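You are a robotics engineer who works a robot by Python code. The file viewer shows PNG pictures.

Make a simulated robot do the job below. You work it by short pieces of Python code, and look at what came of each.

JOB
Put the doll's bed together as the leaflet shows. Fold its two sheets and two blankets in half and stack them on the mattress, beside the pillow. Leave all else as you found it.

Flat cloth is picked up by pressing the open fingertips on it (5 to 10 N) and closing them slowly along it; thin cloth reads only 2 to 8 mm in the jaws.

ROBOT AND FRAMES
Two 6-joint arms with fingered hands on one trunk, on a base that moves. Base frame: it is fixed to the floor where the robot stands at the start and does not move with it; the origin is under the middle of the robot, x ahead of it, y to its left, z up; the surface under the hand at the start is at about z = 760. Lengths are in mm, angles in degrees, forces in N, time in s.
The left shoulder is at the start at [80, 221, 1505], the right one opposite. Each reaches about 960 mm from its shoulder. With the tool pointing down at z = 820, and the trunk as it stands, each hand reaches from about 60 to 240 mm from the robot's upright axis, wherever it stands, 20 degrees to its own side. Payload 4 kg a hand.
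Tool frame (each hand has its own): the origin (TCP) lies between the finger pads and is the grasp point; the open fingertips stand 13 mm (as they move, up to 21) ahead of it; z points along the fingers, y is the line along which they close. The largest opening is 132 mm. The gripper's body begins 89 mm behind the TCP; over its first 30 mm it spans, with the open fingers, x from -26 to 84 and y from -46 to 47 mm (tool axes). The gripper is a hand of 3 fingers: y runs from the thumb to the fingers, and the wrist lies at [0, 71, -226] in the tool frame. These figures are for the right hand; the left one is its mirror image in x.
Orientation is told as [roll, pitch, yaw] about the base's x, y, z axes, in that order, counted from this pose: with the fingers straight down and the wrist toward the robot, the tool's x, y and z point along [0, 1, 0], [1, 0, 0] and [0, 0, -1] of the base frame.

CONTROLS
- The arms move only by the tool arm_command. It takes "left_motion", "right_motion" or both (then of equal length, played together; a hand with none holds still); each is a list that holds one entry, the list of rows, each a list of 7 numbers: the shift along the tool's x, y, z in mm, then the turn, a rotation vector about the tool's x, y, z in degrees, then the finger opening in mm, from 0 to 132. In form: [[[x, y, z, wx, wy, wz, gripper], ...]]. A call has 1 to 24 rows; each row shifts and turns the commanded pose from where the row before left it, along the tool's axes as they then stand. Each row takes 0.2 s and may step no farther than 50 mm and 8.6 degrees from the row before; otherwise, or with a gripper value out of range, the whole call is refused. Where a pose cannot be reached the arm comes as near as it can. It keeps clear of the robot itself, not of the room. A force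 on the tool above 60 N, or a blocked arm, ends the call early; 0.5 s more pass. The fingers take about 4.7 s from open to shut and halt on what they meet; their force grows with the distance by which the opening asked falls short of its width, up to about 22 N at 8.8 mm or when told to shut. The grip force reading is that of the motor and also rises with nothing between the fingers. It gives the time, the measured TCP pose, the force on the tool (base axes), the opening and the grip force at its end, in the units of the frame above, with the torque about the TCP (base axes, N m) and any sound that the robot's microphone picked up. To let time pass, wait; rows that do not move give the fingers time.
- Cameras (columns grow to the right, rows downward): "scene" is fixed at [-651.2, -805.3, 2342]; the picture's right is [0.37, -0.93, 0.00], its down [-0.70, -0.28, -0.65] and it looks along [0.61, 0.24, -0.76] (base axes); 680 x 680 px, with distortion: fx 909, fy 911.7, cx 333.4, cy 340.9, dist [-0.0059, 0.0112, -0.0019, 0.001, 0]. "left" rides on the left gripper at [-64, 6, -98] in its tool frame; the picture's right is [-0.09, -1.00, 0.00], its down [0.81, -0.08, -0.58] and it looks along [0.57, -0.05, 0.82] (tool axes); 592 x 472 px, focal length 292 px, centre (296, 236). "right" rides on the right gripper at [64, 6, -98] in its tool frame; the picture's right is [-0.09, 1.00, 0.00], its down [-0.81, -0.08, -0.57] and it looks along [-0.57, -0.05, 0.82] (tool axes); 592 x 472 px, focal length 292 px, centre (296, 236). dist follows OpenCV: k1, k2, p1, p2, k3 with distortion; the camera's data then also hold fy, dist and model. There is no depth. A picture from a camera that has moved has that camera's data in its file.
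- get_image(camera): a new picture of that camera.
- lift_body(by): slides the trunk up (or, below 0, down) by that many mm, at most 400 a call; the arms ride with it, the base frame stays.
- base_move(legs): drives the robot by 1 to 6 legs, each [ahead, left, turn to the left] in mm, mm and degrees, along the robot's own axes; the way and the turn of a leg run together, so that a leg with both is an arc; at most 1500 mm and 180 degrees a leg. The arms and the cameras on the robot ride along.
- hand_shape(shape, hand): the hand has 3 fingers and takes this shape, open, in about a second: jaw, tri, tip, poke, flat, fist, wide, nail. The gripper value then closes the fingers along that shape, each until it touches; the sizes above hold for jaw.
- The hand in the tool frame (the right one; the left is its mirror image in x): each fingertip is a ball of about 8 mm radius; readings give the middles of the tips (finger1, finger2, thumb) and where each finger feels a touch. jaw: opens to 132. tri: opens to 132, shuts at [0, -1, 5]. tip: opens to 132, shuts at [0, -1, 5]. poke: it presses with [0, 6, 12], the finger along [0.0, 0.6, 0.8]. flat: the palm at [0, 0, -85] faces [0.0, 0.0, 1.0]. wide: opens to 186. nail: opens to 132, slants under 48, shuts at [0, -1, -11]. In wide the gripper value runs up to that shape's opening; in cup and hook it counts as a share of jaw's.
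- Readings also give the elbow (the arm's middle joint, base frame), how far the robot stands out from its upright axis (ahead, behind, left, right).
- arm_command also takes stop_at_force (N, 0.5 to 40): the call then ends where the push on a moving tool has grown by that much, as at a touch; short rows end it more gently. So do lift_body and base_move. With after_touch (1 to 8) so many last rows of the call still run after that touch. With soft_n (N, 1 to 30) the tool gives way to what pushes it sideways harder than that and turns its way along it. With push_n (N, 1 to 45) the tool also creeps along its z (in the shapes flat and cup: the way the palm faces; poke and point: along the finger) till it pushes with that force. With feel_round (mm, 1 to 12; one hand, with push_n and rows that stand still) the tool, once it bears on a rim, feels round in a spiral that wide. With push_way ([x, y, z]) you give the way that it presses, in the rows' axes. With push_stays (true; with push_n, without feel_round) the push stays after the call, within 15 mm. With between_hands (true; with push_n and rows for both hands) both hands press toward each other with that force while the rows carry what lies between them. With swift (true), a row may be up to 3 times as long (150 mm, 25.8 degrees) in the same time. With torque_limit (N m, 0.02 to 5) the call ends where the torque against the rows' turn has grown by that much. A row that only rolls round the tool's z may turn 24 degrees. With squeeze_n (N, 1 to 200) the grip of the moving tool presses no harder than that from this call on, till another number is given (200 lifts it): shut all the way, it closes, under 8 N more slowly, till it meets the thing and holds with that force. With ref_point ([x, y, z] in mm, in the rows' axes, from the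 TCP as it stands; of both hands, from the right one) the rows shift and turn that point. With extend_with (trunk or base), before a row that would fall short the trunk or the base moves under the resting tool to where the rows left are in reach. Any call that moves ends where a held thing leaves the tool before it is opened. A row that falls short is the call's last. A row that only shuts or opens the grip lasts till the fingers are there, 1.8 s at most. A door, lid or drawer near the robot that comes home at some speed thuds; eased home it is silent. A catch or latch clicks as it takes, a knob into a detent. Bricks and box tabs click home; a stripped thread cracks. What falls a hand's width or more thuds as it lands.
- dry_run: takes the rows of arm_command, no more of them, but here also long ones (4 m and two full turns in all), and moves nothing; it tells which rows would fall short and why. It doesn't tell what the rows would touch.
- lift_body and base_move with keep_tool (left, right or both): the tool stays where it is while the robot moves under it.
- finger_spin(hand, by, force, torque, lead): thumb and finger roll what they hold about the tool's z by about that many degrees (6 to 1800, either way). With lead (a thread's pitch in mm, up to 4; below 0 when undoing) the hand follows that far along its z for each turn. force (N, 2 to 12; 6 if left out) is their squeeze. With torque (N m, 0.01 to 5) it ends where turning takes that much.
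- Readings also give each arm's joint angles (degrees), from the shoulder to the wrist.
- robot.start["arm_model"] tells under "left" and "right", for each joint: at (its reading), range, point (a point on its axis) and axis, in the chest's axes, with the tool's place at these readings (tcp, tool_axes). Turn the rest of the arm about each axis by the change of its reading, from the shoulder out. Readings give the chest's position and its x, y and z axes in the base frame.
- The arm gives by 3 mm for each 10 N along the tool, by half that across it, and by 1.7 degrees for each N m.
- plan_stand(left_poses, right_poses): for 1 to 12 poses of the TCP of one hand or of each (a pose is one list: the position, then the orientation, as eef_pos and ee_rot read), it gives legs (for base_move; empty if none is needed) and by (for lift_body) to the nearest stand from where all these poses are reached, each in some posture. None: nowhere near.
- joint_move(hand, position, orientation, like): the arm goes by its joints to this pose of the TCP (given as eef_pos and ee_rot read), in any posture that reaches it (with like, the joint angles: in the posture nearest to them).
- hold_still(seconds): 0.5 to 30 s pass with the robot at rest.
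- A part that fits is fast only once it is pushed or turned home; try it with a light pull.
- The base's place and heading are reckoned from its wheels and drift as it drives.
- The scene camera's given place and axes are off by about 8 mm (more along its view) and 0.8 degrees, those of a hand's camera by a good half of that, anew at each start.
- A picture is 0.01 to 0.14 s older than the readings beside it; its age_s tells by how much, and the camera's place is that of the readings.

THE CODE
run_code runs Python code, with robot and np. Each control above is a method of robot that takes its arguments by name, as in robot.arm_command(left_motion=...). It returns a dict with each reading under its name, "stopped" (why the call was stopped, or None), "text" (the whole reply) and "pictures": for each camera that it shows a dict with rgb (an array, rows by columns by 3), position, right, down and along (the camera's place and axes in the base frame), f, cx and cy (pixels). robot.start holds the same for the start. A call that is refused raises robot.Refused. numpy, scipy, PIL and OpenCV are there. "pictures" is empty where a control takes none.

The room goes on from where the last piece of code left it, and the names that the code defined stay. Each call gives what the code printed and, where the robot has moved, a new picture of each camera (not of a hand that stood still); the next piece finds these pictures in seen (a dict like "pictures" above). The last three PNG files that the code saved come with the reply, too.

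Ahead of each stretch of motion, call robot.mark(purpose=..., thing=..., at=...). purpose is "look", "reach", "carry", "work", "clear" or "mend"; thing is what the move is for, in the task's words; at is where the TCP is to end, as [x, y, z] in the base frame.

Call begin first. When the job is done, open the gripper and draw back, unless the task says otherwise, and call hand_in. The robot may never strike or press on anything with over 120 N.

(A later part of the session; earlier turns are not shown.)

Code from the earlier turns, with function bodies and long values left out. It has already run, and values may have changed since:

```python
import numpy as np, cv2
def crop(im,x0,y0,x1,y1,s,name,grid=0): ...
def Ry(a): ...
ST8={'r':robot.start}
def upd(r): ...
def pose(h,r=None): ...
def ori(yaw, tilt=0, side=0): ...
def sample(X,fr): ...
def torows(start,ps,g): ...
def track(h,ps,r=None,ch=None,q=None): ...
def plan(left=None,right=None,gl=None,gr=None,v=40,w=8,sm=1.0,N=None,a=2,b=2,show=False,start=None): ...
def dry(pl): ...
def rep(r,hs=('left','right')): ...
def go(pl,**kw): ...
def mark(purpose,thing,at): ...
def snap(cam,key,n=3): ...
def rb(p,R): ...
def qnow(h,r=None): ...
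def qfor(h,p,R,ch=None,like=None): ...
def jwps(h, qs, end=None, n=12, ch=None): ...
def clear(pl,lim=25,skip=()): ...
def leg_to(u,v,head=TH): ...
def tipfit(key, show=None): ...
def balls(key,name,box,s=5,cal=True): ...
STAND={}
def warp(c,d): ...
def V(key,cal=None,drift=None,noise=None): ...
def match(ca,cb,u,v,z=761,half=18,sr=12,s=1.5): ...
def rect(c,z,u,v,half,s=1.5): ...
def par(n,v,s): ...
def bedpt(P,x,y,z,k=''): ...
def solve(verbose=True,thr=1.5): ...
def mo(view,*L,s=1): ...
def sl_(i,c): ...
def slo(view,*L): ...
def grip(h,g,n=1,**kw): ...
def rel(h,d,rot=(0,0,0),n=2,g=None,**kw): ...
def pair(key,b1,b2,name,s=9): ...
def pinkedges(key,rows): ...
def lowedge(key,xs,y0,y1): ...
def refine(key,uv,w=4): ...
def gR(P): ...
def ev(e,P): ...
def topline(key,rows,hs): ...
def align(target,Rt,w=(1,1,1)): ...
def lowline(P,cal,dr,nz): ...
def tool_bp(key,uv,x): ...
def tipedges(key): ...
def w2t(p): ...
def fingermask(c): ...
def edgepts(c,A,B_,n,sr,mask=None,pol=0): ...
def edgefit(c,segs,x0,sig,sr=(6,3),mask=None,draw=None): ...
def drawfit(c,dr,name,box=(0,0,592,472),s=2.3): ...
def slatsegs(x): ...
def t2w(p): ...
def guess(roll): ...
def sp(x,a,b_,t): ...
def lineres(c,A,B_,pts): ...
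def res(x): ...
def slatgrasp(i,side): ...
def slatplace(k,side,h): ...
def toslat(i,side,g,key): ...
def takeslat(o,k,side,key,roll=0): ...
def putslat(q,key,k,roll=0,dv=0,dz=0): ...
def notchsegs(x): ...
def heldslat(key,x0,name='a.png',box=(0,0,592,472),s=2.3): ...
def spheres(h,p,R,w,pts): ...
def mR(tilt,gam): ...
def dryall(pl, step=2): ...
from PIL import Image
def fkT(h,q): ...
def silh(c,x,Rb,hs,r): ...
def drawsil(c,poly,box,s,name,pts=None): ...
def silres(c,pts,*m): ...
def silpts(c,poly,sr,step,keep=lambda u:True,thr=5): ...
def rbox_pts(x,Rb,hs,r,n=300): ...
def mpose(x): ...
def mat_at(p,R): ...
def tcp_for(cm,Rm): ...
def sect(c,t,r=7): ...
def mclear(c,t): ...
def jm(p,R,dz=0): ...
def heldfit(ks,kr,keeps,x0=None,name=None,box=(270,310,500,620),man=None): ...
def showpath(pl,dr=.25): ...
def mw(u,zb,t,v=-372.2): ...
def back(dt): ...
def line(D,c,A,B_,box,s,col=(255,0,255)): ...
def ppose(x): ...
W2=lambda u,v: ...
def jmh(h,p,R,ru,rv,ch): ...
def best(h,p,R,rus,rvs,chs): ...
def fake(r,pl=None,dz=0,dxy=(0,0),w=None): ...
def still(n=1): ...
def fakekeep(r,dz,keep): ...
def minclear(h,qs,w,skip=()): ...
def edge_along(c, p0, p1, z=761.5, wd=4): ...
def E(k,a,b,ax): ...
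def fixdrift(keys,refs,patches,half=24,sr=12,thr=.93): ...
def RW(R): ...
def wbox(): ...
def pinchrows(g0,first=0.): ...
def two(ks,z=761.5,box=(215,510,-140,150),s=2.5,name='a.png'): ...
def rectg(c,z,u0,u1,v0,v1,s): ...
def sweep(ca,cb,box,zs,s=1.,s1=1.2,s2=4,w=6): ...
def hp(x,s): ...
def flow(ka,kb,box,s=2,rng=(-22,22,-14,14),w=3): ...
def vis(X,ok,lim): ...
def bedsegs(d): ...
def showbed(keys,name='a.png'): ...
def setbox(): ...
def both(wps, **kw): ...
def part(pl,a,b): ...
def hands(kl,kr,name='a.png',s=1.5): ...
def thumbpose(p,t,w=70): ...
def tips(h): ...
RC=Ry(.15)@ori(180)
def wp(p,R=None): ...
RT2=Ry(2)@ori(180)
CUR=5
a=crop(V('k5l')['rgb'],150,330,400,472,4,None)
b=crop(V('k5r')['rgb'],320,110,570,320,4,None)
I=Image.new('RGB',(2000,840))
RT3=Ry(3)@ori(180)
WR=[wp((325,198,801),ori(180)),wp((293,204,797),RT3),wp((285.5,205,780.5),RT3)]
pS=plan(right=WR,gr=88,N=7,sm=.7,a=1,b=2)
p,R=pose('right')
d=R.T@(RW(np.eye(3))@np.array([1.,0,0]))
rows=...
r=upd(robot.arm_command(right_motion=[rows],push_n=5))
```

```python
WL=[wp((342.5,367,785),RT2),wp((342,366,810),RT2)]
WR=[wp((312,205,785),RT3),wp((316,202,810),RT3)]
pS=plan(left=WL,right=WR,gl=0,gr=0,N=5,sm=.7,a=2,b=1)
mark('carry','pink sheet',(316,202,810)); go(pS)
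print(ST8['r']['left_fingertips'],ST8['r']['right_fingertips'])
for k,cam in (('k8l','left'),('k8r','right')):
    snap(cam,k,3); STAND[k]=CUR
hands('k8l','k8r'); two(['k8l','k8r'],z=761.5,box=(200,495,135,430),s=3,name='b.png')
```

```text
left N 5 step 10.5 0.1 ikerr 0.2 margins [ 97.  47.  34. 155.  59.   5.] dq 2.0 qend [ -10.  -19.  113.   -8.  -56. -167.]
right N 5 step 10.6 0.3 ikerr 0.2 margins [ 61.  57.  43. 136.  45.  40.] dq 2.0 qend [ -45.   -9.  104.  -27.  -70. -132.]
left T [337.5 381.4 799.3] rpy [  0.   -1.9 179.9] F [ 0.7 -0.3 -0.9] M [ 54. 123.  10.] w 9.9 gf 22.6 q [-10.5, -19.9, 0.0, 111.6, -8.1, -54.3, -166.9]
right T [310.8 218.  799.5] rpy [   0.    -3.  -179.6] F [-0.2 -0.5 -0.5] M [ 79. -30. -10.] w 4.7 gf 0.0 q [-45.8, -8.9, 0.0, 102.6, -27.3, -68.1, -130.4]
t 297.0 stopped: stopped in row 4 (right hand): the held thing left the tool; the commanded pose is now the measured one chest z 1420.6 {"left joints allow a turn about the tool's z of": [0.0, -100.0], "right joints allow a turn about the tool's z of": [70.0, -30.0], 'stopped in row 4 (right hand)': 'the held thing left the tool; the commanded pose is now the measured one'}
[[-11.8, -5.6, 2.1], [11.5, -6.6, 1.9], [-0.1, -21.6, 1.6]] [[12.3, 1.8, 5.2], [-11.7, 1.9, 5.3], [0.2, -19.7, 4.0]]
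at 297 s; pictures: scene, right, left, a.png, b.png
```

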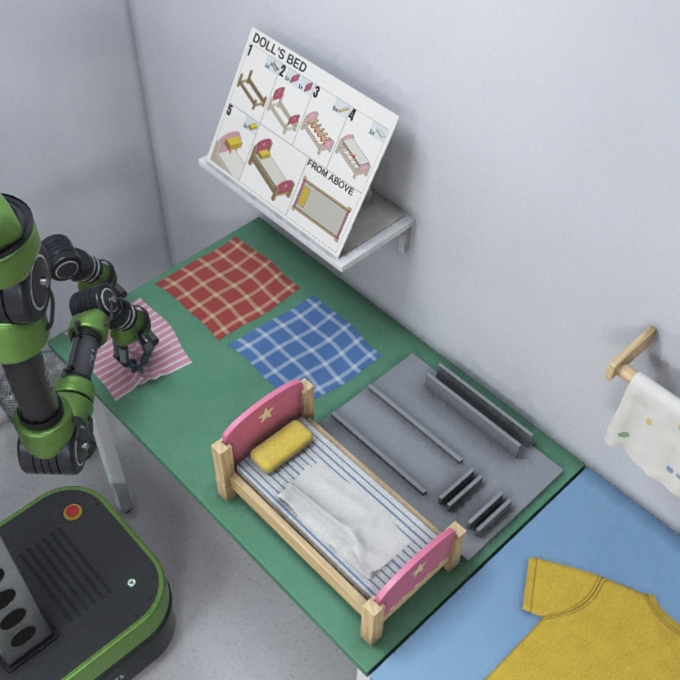

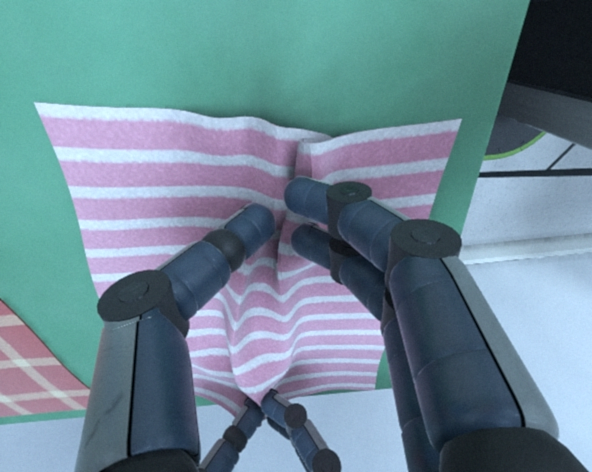

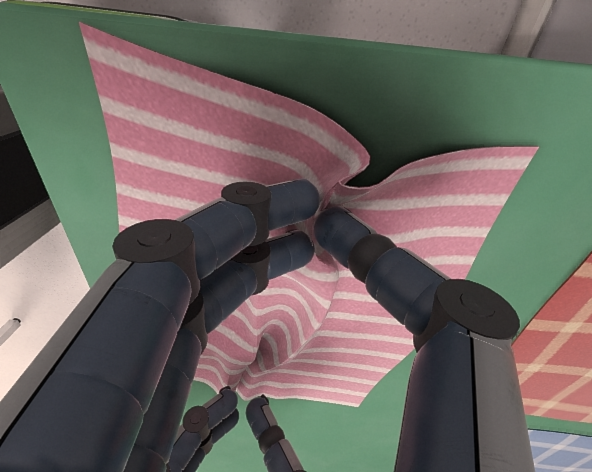

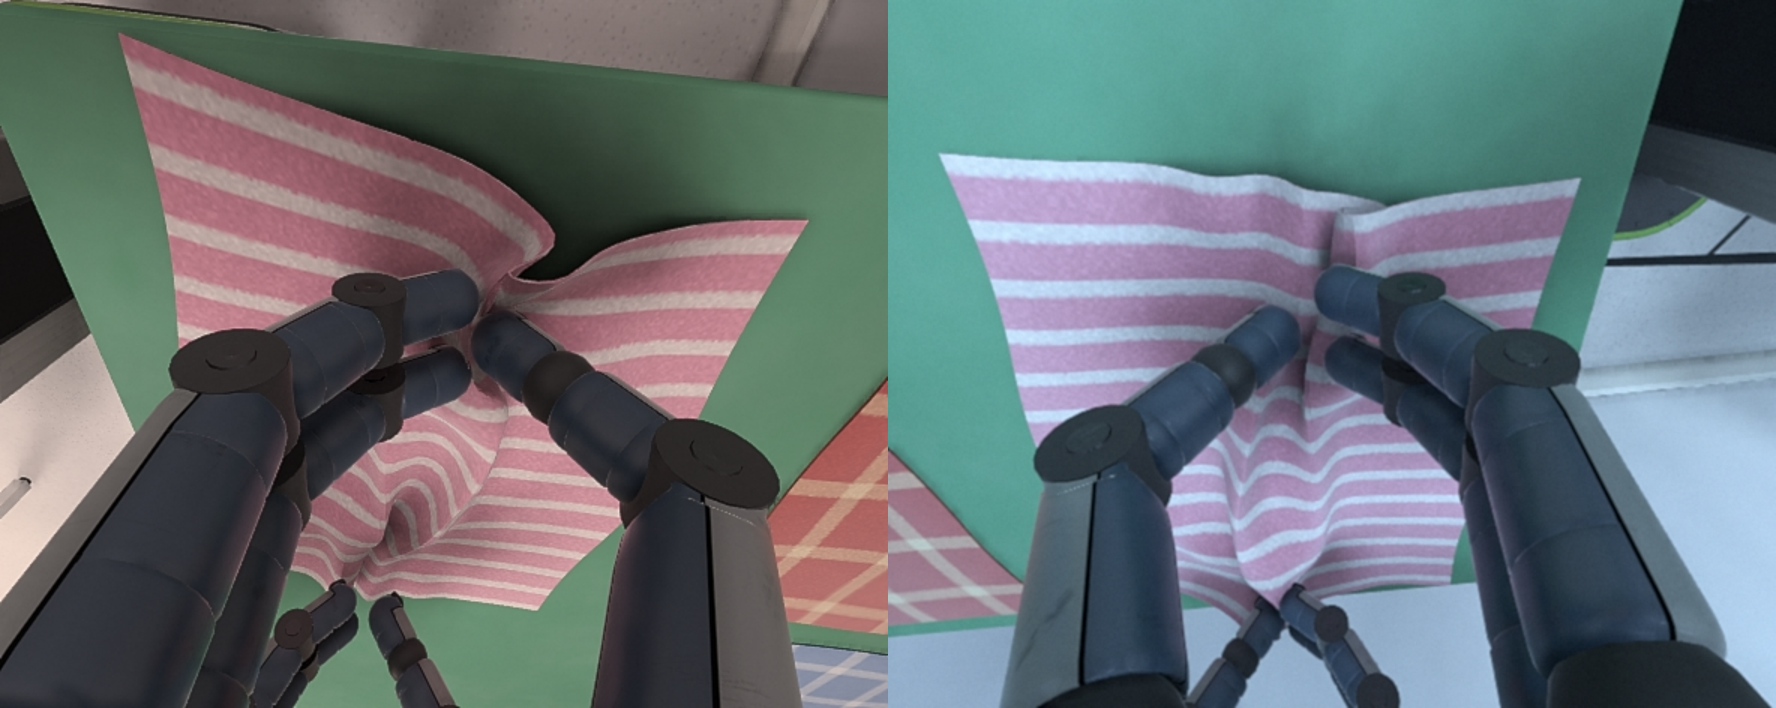

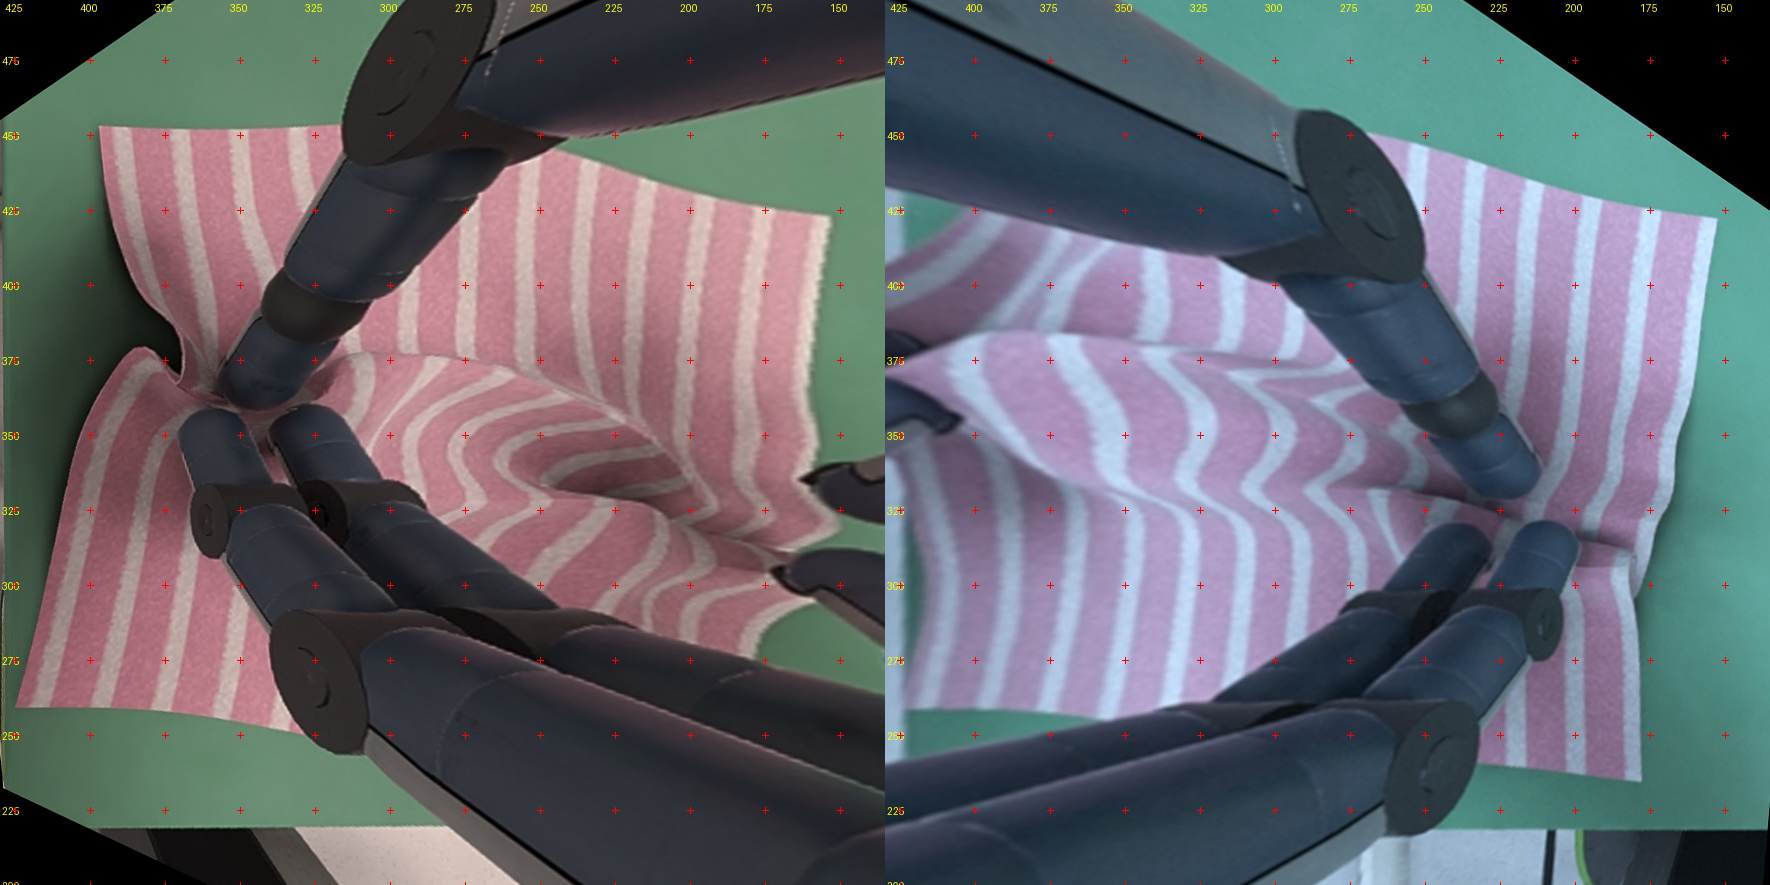

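```python
RP8=Ry(-8)@ori(180)
WR=[wp((350,201,806),ori(180)),wp((430,197,801),RP8),wp((456,196,791),RP8),wp((457,196,782),RP8)]
pS=plan(right=WR,gr=56,N=10,sm=.7,a=2,b=2); clear(pS)
mark('mend','pink sheet',(506,196,780)); go(pS)
print(tips('right'))
p,R=pose('right'); d=R.T@(RW(np.eye(3))@np.array([1.,0,0]))
rows=[[0,0,1.5,0,0,0,56],[0,0,.5,0,0,0,56],[0,0,0,0,0,0,56]]+[list(d*s)+[0,0,0,56] for s in (3,7,9,10,10,7,3)]
r=upd(robot.arm_command(right_motion=[rows],push_n=4)); rep(r,['left','right']); print(tips('right'))
for k,cam in (('k9l','left'),('k9r','right')):
    snap(cam,k,3); STAND[k]=CUR
hands('k9l','k9r'); two(['k9l','k9r'],z=761.5,box=(205,500,135,430),s=3,name='b.png')
```

```text
right N 10 step 19.0 1.8 ikerr 0.3 margins [ 62.  58.  45. 131.  47.  39.] dq 3.0 qend [ -35.    3.   84.  -33.  -50. -133.]
right clearance {'table': (5, 'finger', 9)}
arm to arm (49, 'wrist', 'wrist', 0)
right T [453.  211.8 781.7] rpy [   0.1    7.7 -179.8] F [ 0.   0.7 -0.6] M [-127.  -35.  -20.] w 55.6 gf 0.1 q [-34.8, 2.9, 0.0, 84.8, -32.8, -50.3, -133.1]
t 299.6 stopped: None chest z 1420.6 {"right joints allow a turn about the tool's z of": [140.0, -20.0]}
[[421.5 183.8 771.4]
 [422.4 208.9 772.2]
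 [494.8 196.4 783. ]]
left T [337.6 381.5 799.4] rpy [  0.   -1.9 179.9] F [ 0.3 -0.2 -0.7] M [20. 53. 10.] w 9.9 gf 22.1 q [-10.5, -20.0, 0.0, 111.7, -8.1, -54.4, -166.9]
right T [502.4 211.8 779.9] rpy [   0.1    8.  -179.7] F [-0.5  0.3 -0.6] M [ -85. -104.  -20.] w 55.1 gf 0.1 q [-31.2, 9.5, 0.0, 76.4, -31.5, -46.6, -135.7]
t 302.1 stopped: None chest z 1420.6 {"right joints allow a turn about the tool's z of": [320.0, -20.0]}
[[473.1 184.4 768.3]
 [471.8 208.7 770.2]
 [544.2 196.3 781.4]]
at 302 s; pictures: scene, right, a.png, b.png
```

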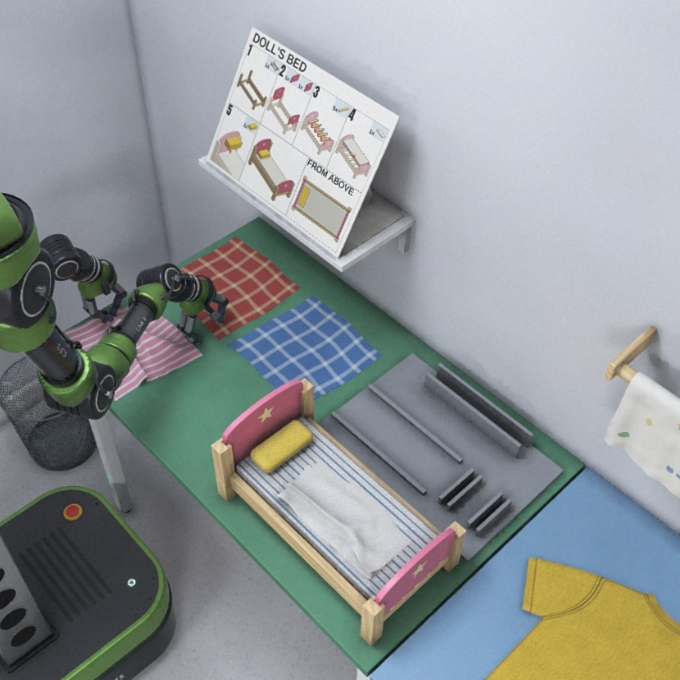

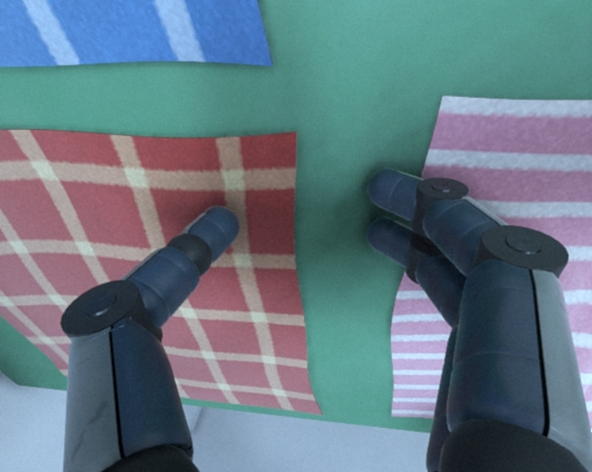

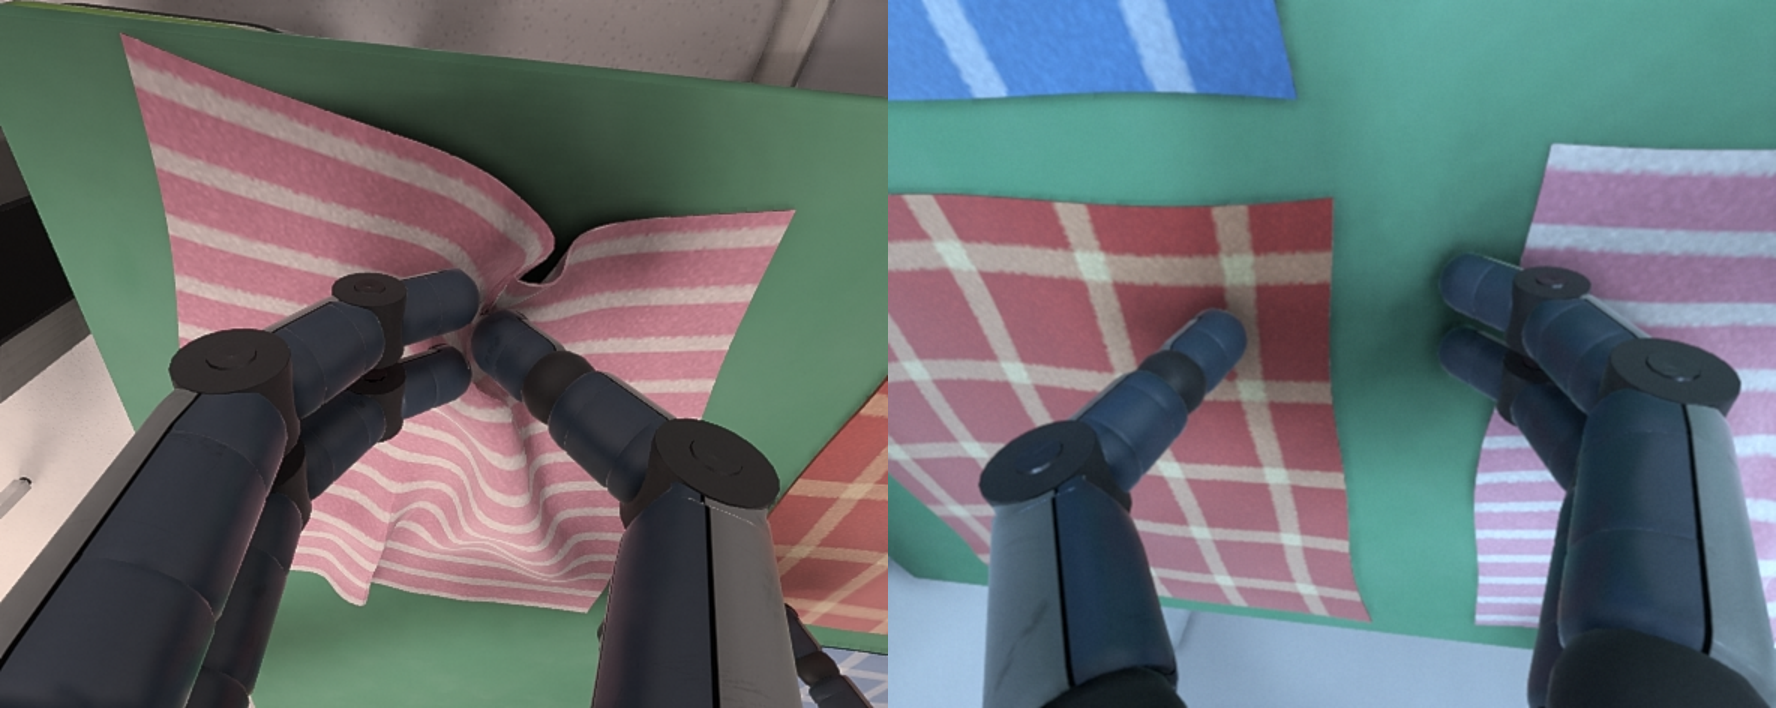

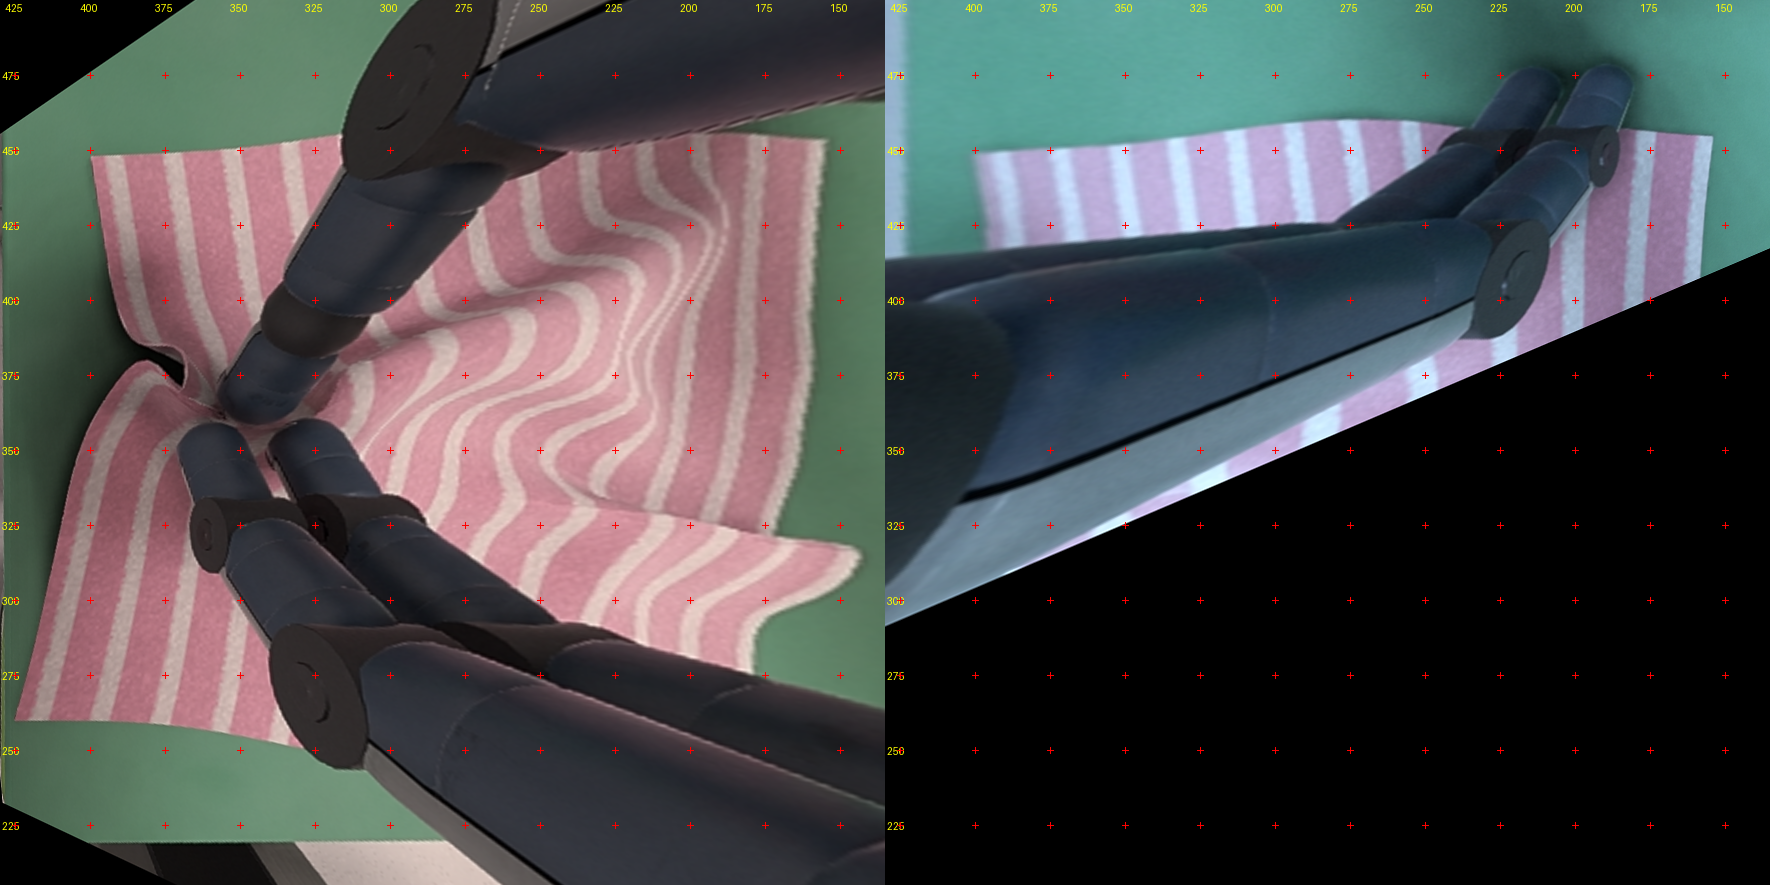

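```python
WR=[wp((500,196,788),RP8),wp((480,196,790),RP8),wp((473,196,780),RP8)]
WL=[wp((345,366,793),RT2),wp((347,366,786),RT2)]
pS=plan(left=WL,right=WR,gl=0,gr=56,N=5,sm=.6,a=1,b=2)
mark('mend','pink sheet',(503,200,779)); go(pS)
rows=[[0,0,1.5,0,0,0,56],[0,0,.5,0,0,0,56],[0,0,0,0,0,0,56],[0,0,0,0,0,0,56]]
r=upd(robot.arm_command(right_motion=[rows],push_n=5)); rep(r,['right']); print(tips('right'))
pr=np.array([.06,.15,.2,.21,.19,.13,.06])
dr=pose('right')[1].T@(RW(np.eye(3))@np.array([30.,5,0])); dl=pose('left')[1].T@(RW(np.eye(3))@np.array([16.,-2,0]))
r=upd(robot.arm_command(right_motion=[[list(dr*s)+[0,0,0,56] for s in pr]],left_motion=[[list(dl*s)+[0,0,0,0] for s in pr]])); rep(r,['left','right']); print(tips('left'),tips('right'))
for k,cam in (('k10l','left'),('k10r','right'),('k10s','scene')):
    snap(cam,k,3); STAND[k]=CUR
two(['k10l','k10r'],z=761.5,box=(205,500,135,430),s=3,name='b.png'); crop(V('k10s')['rgb'],60,290,230,420,6,'a.png')
```

```text
left N 5 step 4.1 0.2 ikerr 0.0 margins [ 97.  47.  36. 156.  61.   5.] dq 1.0 qend [ -10.  -18.  108.   -8.  -53. -166.]
right N 5 step 11.0 0.1 ikerr 0.2 margins [ 74.  71.  65. 132.  66.  36.] dq 3.0 qend [ -33.    5.   81.  -32.  -49. -134.]
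left T [342.3 381.  785.7] rpy [   0.    -2.  -179.6] F [-0.  -0.2  0.4] M [32. 26. 20.] w 9.9 gf 22.0 q [-10.5, -18.9, 0.0, 108.7, -8.6, -52.5, -166.0]
right T [469.8 211.4 780.3] rpy [   0.1    8.  -179.7] F [-0.   0.3  0.7] M [  14. -103.    0.] w 55.1 gf 0.0 q [-33.5, 4.9, 0.0, 82.1, -32.6, -48.8, -133.8]
t 303.6 stopped: None chest z 1420.7 {"left joints allow a turn about the tool's z of": [0.0, -100.0], "right joints allow a turn about the tool's z of": [320.0, -20.0]}
right T [469.9 211.1 779.6] rpy [ -0.2   7.8 180. ] F [-0.2 -1.5  4.6] M [-73.  88.  60.] w 55.6 gf 0.0 q [-33.4, 5.0, 0.0, 81.8, -32.4, -48.8, -133.6]
t 304.9 stopped: None chest z 1420.6 {'left_mean force': [0.03, -0.36, 0.59], 'right_mean force': [-1.29, -0.83, 5.92], "right joints allow a turn about the tool's z of": [320.0, -20.0]}
[[439.  184.4 770.1]
 [439.4 208.4 770.1]
 [511.8 195.6 781. ]]
left T [358.6 379.  785.8] rpy [   0.    -2.  -179.6] F [-0.7 -0.3 -0.6] M [ 46. -78.  20.] w 9.9 gf 22.0 q [-10.2, -16.4, 0.0, 106.7, -8.4, -53.1, -166.4]
right T [499.  217.1 779.4] rpy [ -0.3   7.4 179.9] F [-2.6  0.2  5.3] M [-71. 133.   0.] w 53.3 gf 0.0 q [-31.8, 9.8, 0.0, 76.0, -31.4, -47.3, -134.8]
t 306.9 stopped: None chest z 1420.6 {"left joints allow a turn about the tool's z of": [0.0, -110.0], "right joints allow a turn about the tool's z of": [320.0, -20.0]}
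[[368.5 375.6 783.5]
 [369.6 352.3 783.7]
 [384.6 364.  783.4]] [[475.  190.  770. ]
 [467.1 213.6 769.6]
 [540.8 201.4 780.5]]
at 307 s; pictures: scene, right, left, b.png, a.png
```

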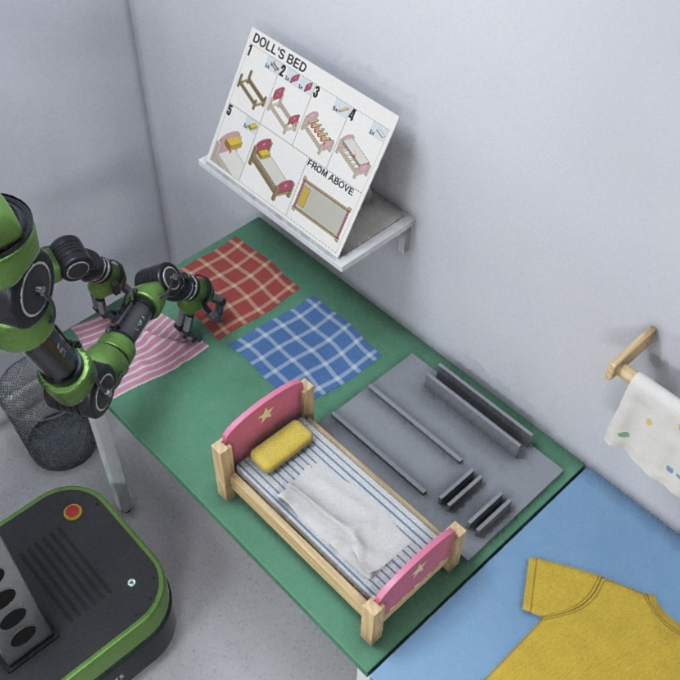

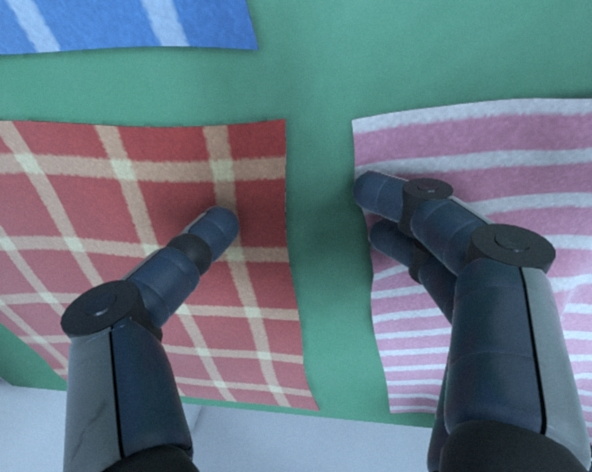

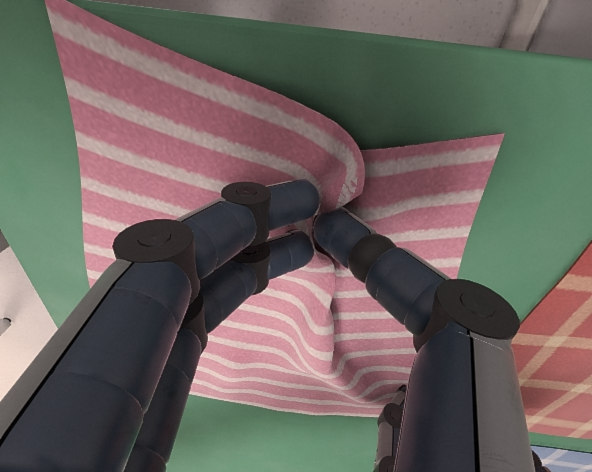

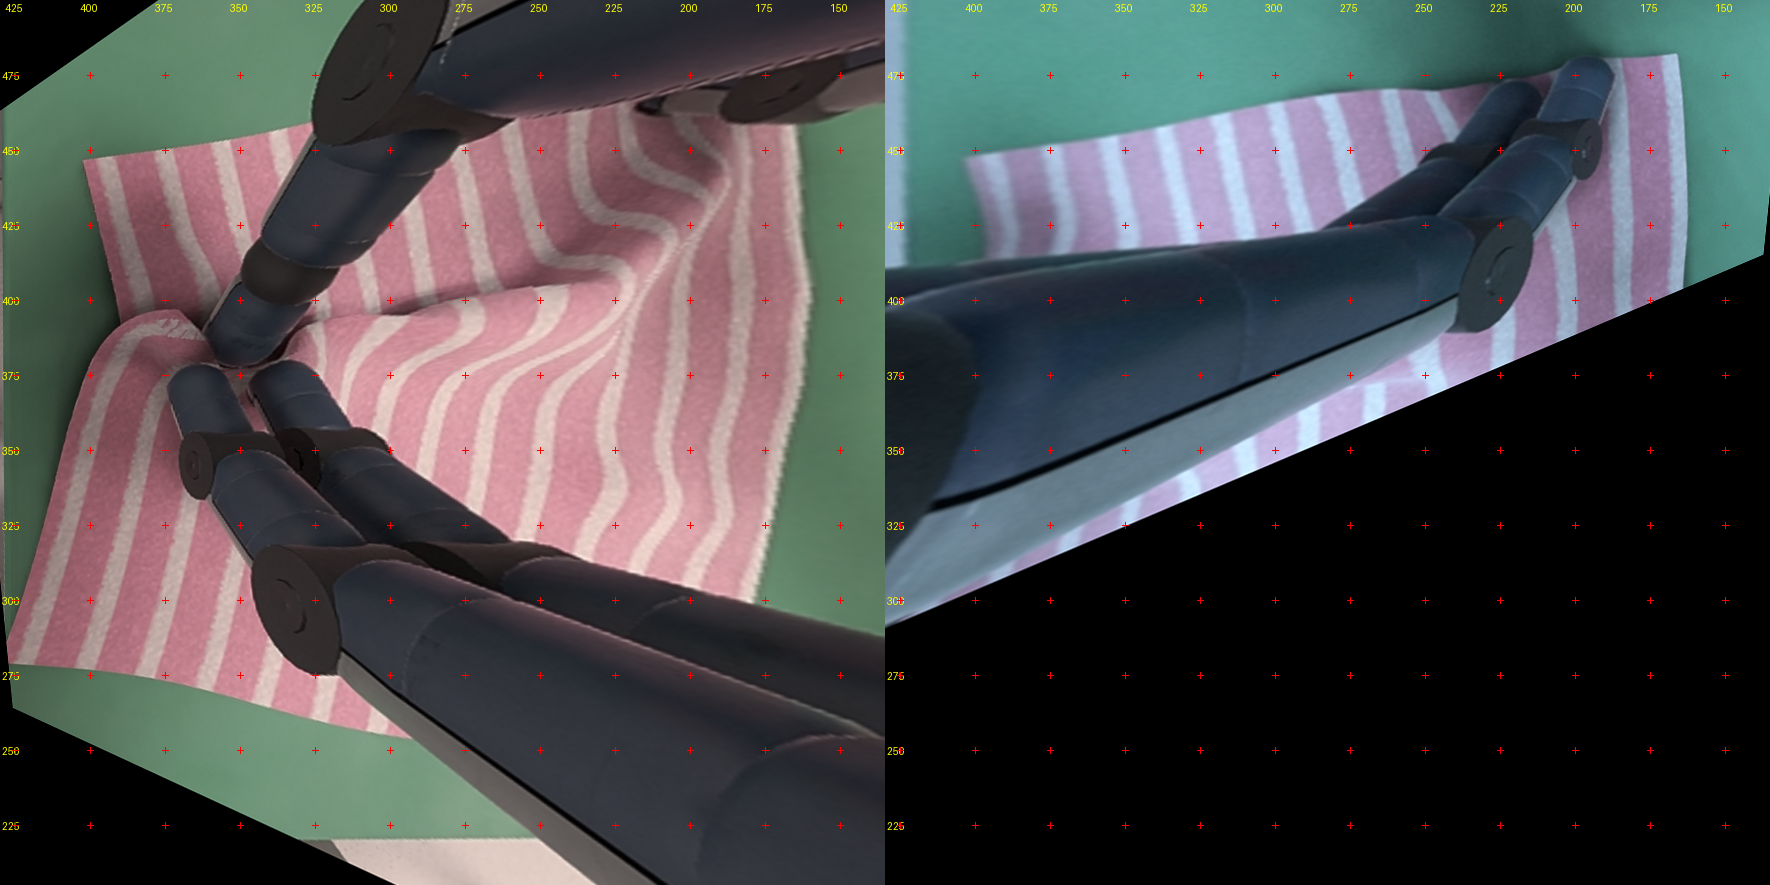

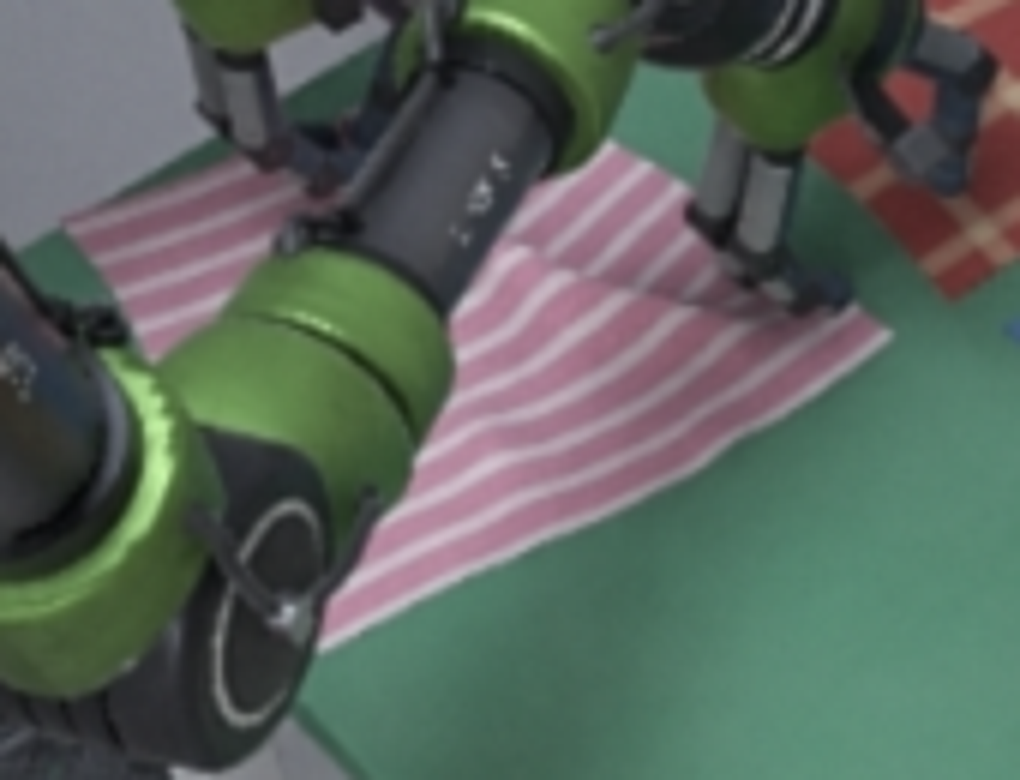

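```python
WR=[wp((502,201,793),RP8),wp((450,202,806),Ry(-4)@ori(180)),wp((372,204,802),RC),wp((358,204,790),RC),wp((357,204,779),RC)]
pS=plan(right=WR,gr=54,N=10,sm=.7,a=2,b=2); clear(pS)
mark('reach','pink sheet',(357,204,775)); go(pS); print(tips('right'))
for k,cam in (('k11l','left'),('k11r','right')):
    snap(cam,k,3); STAND[k]=CUR
hands('k11l','k11r'); two(['k11l','k11r'],z=761.5,box=(205,500,135,430),s=3,name='b.png')
```

```text
right N 10 step 21.3 1.3 ikerr 0.2 margins [ 65.  61.  52. 133.  53.  34.] dq 4.0 qend [ -42.   -5.   94.  -29.  -61. -131.]
right clearance {'table': (5, 'finger', 0)}
arm to arm (44, 'wrist', 'wrist', 7)
right T [354.4 218.2 776. ] rpy [   0.3    0.7 -179.8] F [-0.3 -0.1  0.7] M [-12. -71.  10.] w 53.3 gf 0.0 q [-42.6, -5.2, 0.0, 94.4, -30.3, -60.4, -129.7]
t 309.7 stopped: None chest z 1420.7 {"right joints allow a turn about the tool's z of": [90.0, -30.0]}
[[323.9 190.7 770.4]
 [323.2 215.1 768.7]
 [394.9 202.9 772.3]]
at 310 s; pictures: scene, right, a.png, b.png
```

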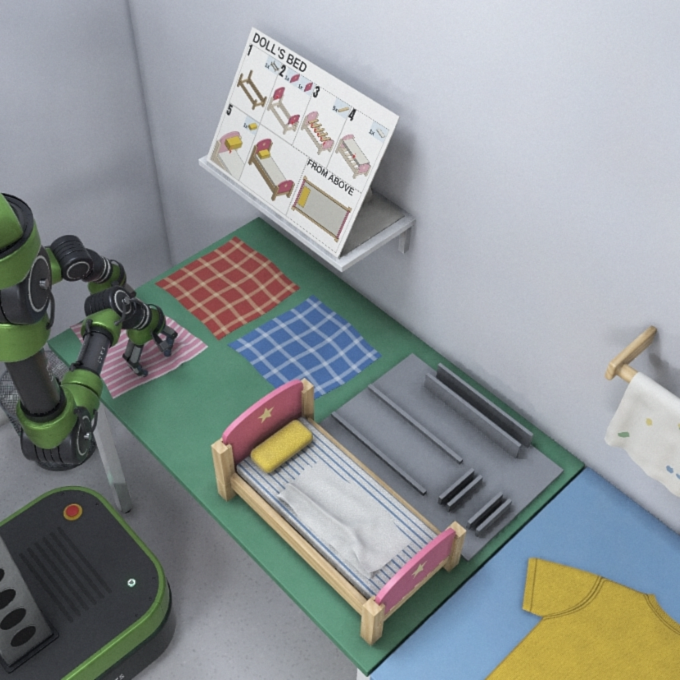

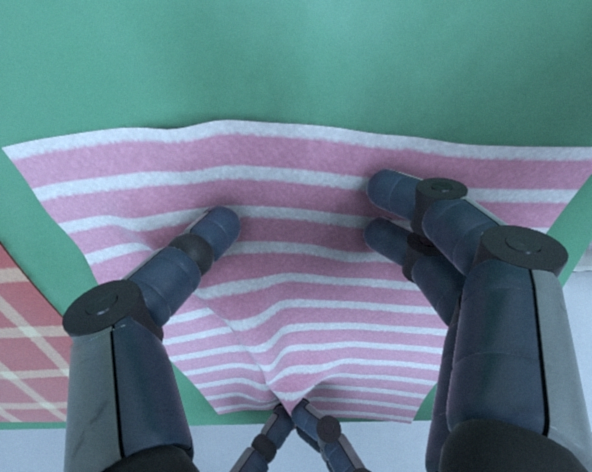

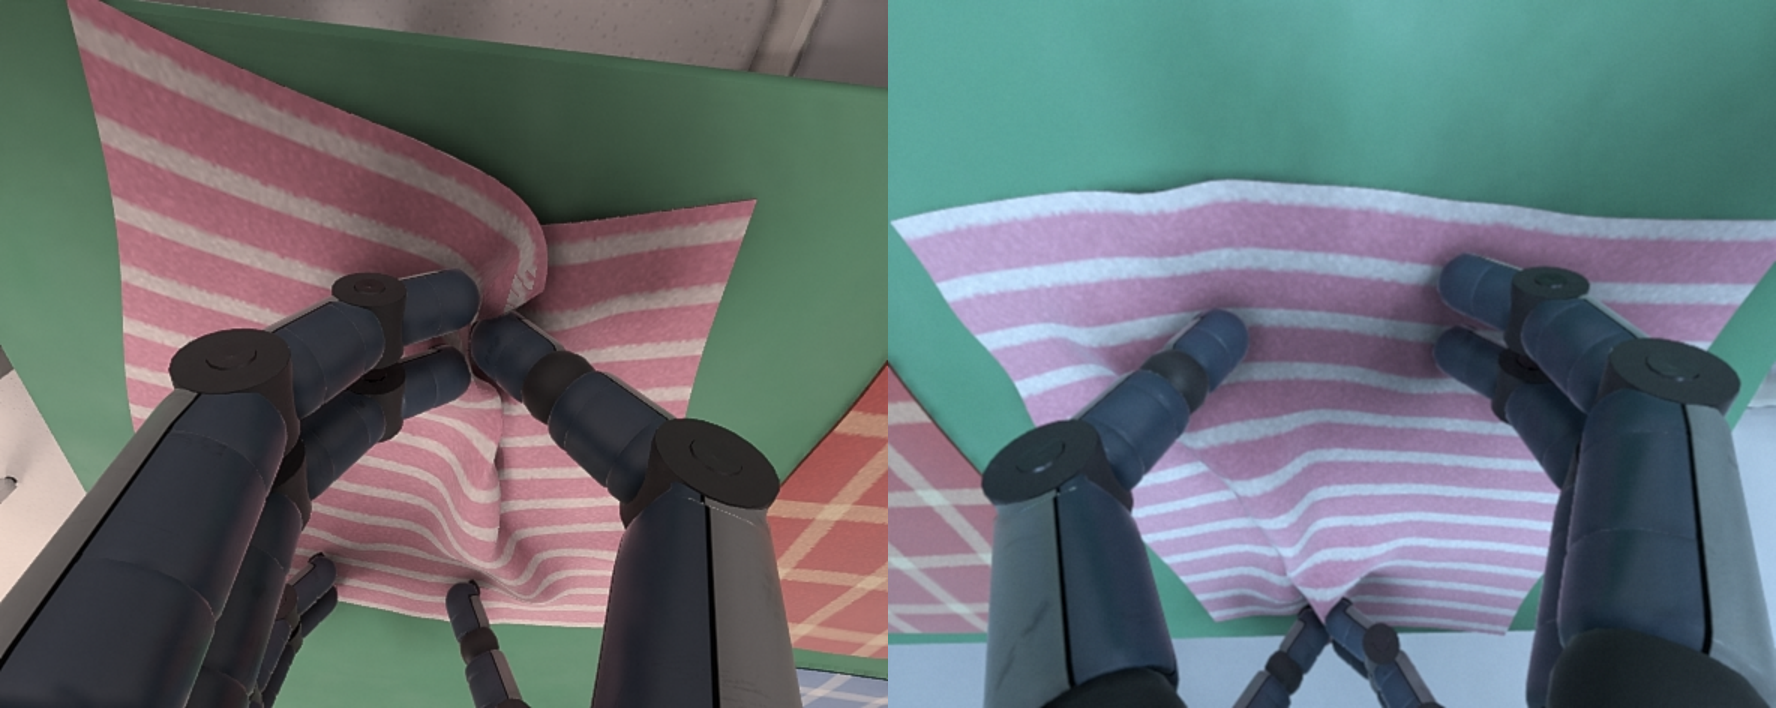

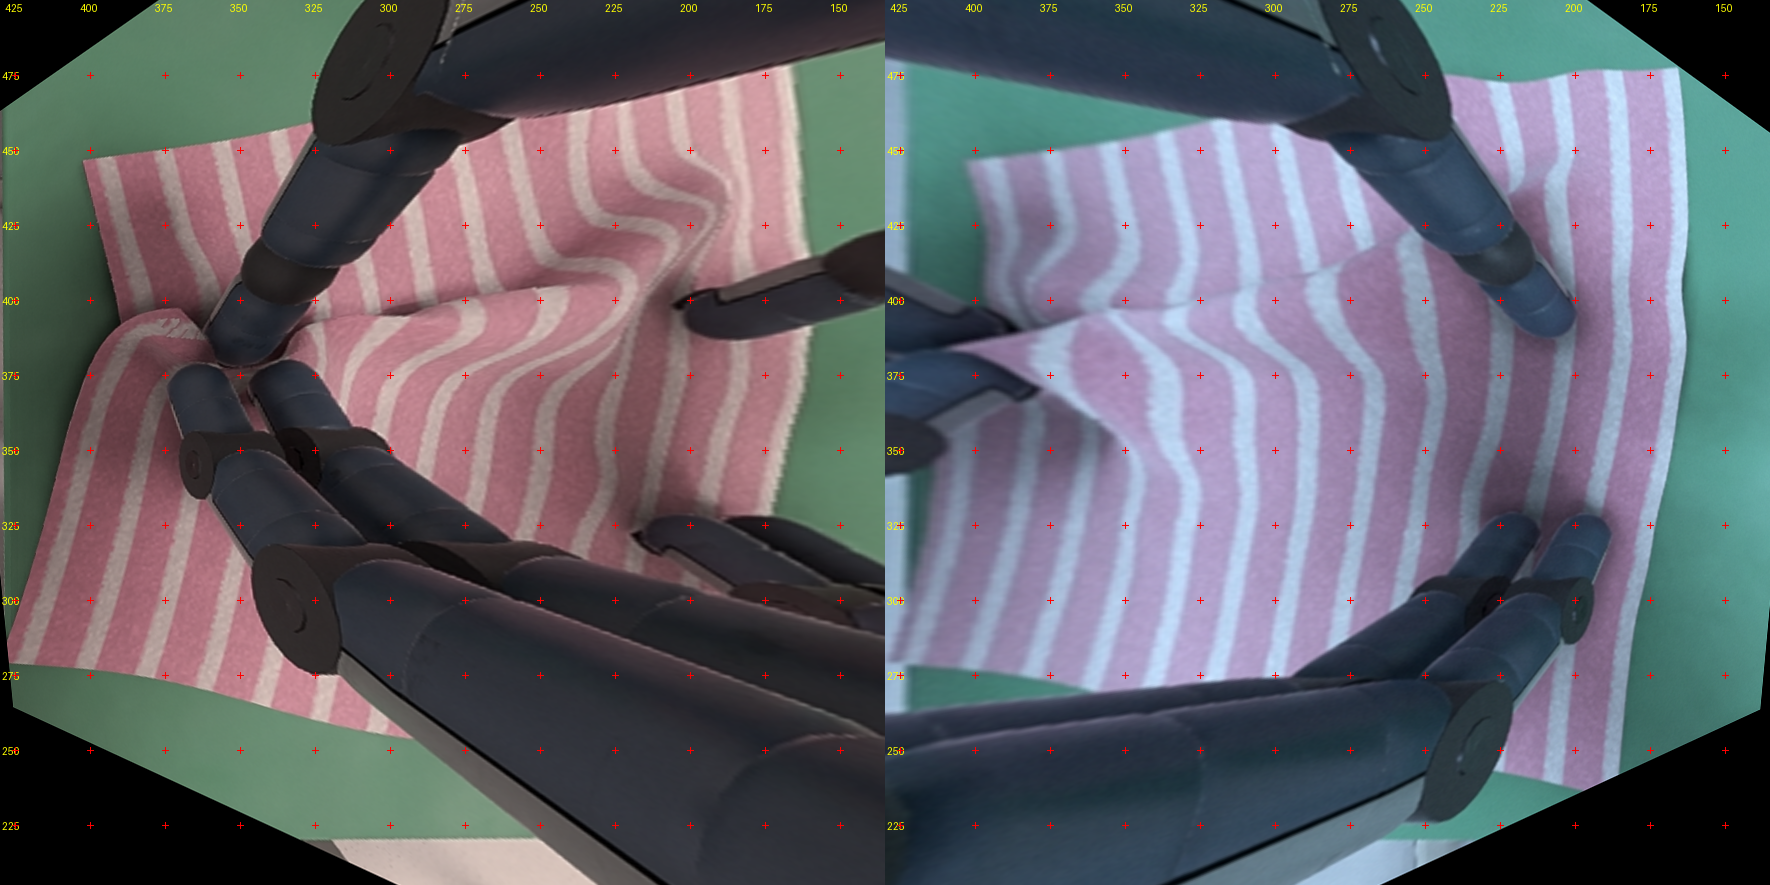

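```python
rows=[[0,-1,.5,-.7,0,0,54],[0,-.5,.5,-.6,0,0,54]]+[[0,0,0,0,0,0,54]]*3
mark('work','pink sheet',(360,203,774))
r=upd(robot.arm_command(right_motion=[rows],push_n=8)); rep(r,['right']); print(tips('right'))
grip('right',26,1); print(tips('right'))
for k,cam in (('k12l','left'),('k12r','right')):
    snap(cam,k,3); STAND[k]=CUR
hands('k12l','k12r'); two(['k12l','k12r'],z=761.5,box=(205,500,135,430),s=3,name='b.png')
```

```text
right T [355.2 218.3 774.9] rpy [   0.3   -0.5 -179.8] F [-1.7 -0.8  9.1] M [  38. -180.   10.] w 53.8 gf 0.1 q [-41.9, -4.5, 0.0, 93.7, -28.9, -60.9, -131.0]
t 311.1 stopped: None chest z 1420.7 {'left_mean force': [-0.53, -0.06, -0.61], 'right_mean force': [-1.33, -0.12, 9.25], "right joints allow a turn about the tool's z of": [90.0, -30.0]}
[[324.6 190.7 770.1]
 [324.6 214.7 769.7]
 [395.6 202.9 770.5]]
right T [355.7 217.9 772.3] rpy [   0.3   -0.7 -179.6] F [-0.5 -0.2  1.9] M [  14. -103.  -10.] w 16.6 gf 3.4 q [-41.8, -4.4, 0.0, 93.3, -28.8, -60.6, -131.0]
t 312.5 stopped: None chest z 1420.6 {'left_mean force': [-0.53, -0.05, -0.63], 'right_mean force': [-0.53, 0.02, 4.72], "right joints allow a turn about the tool's z of": [90.0, -30.0]}
[[[11.6, 9.9, 3.3], [-11.7, 10.3, 2.8], [0.2, -9.6, 1.8]]]
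[[349.7 191.1 769.2]
 [349.3 214.4 769.6]
 [369.2 202.6 770.4]]
at 313 s; pictures: scene, right, a.png, b.png
```

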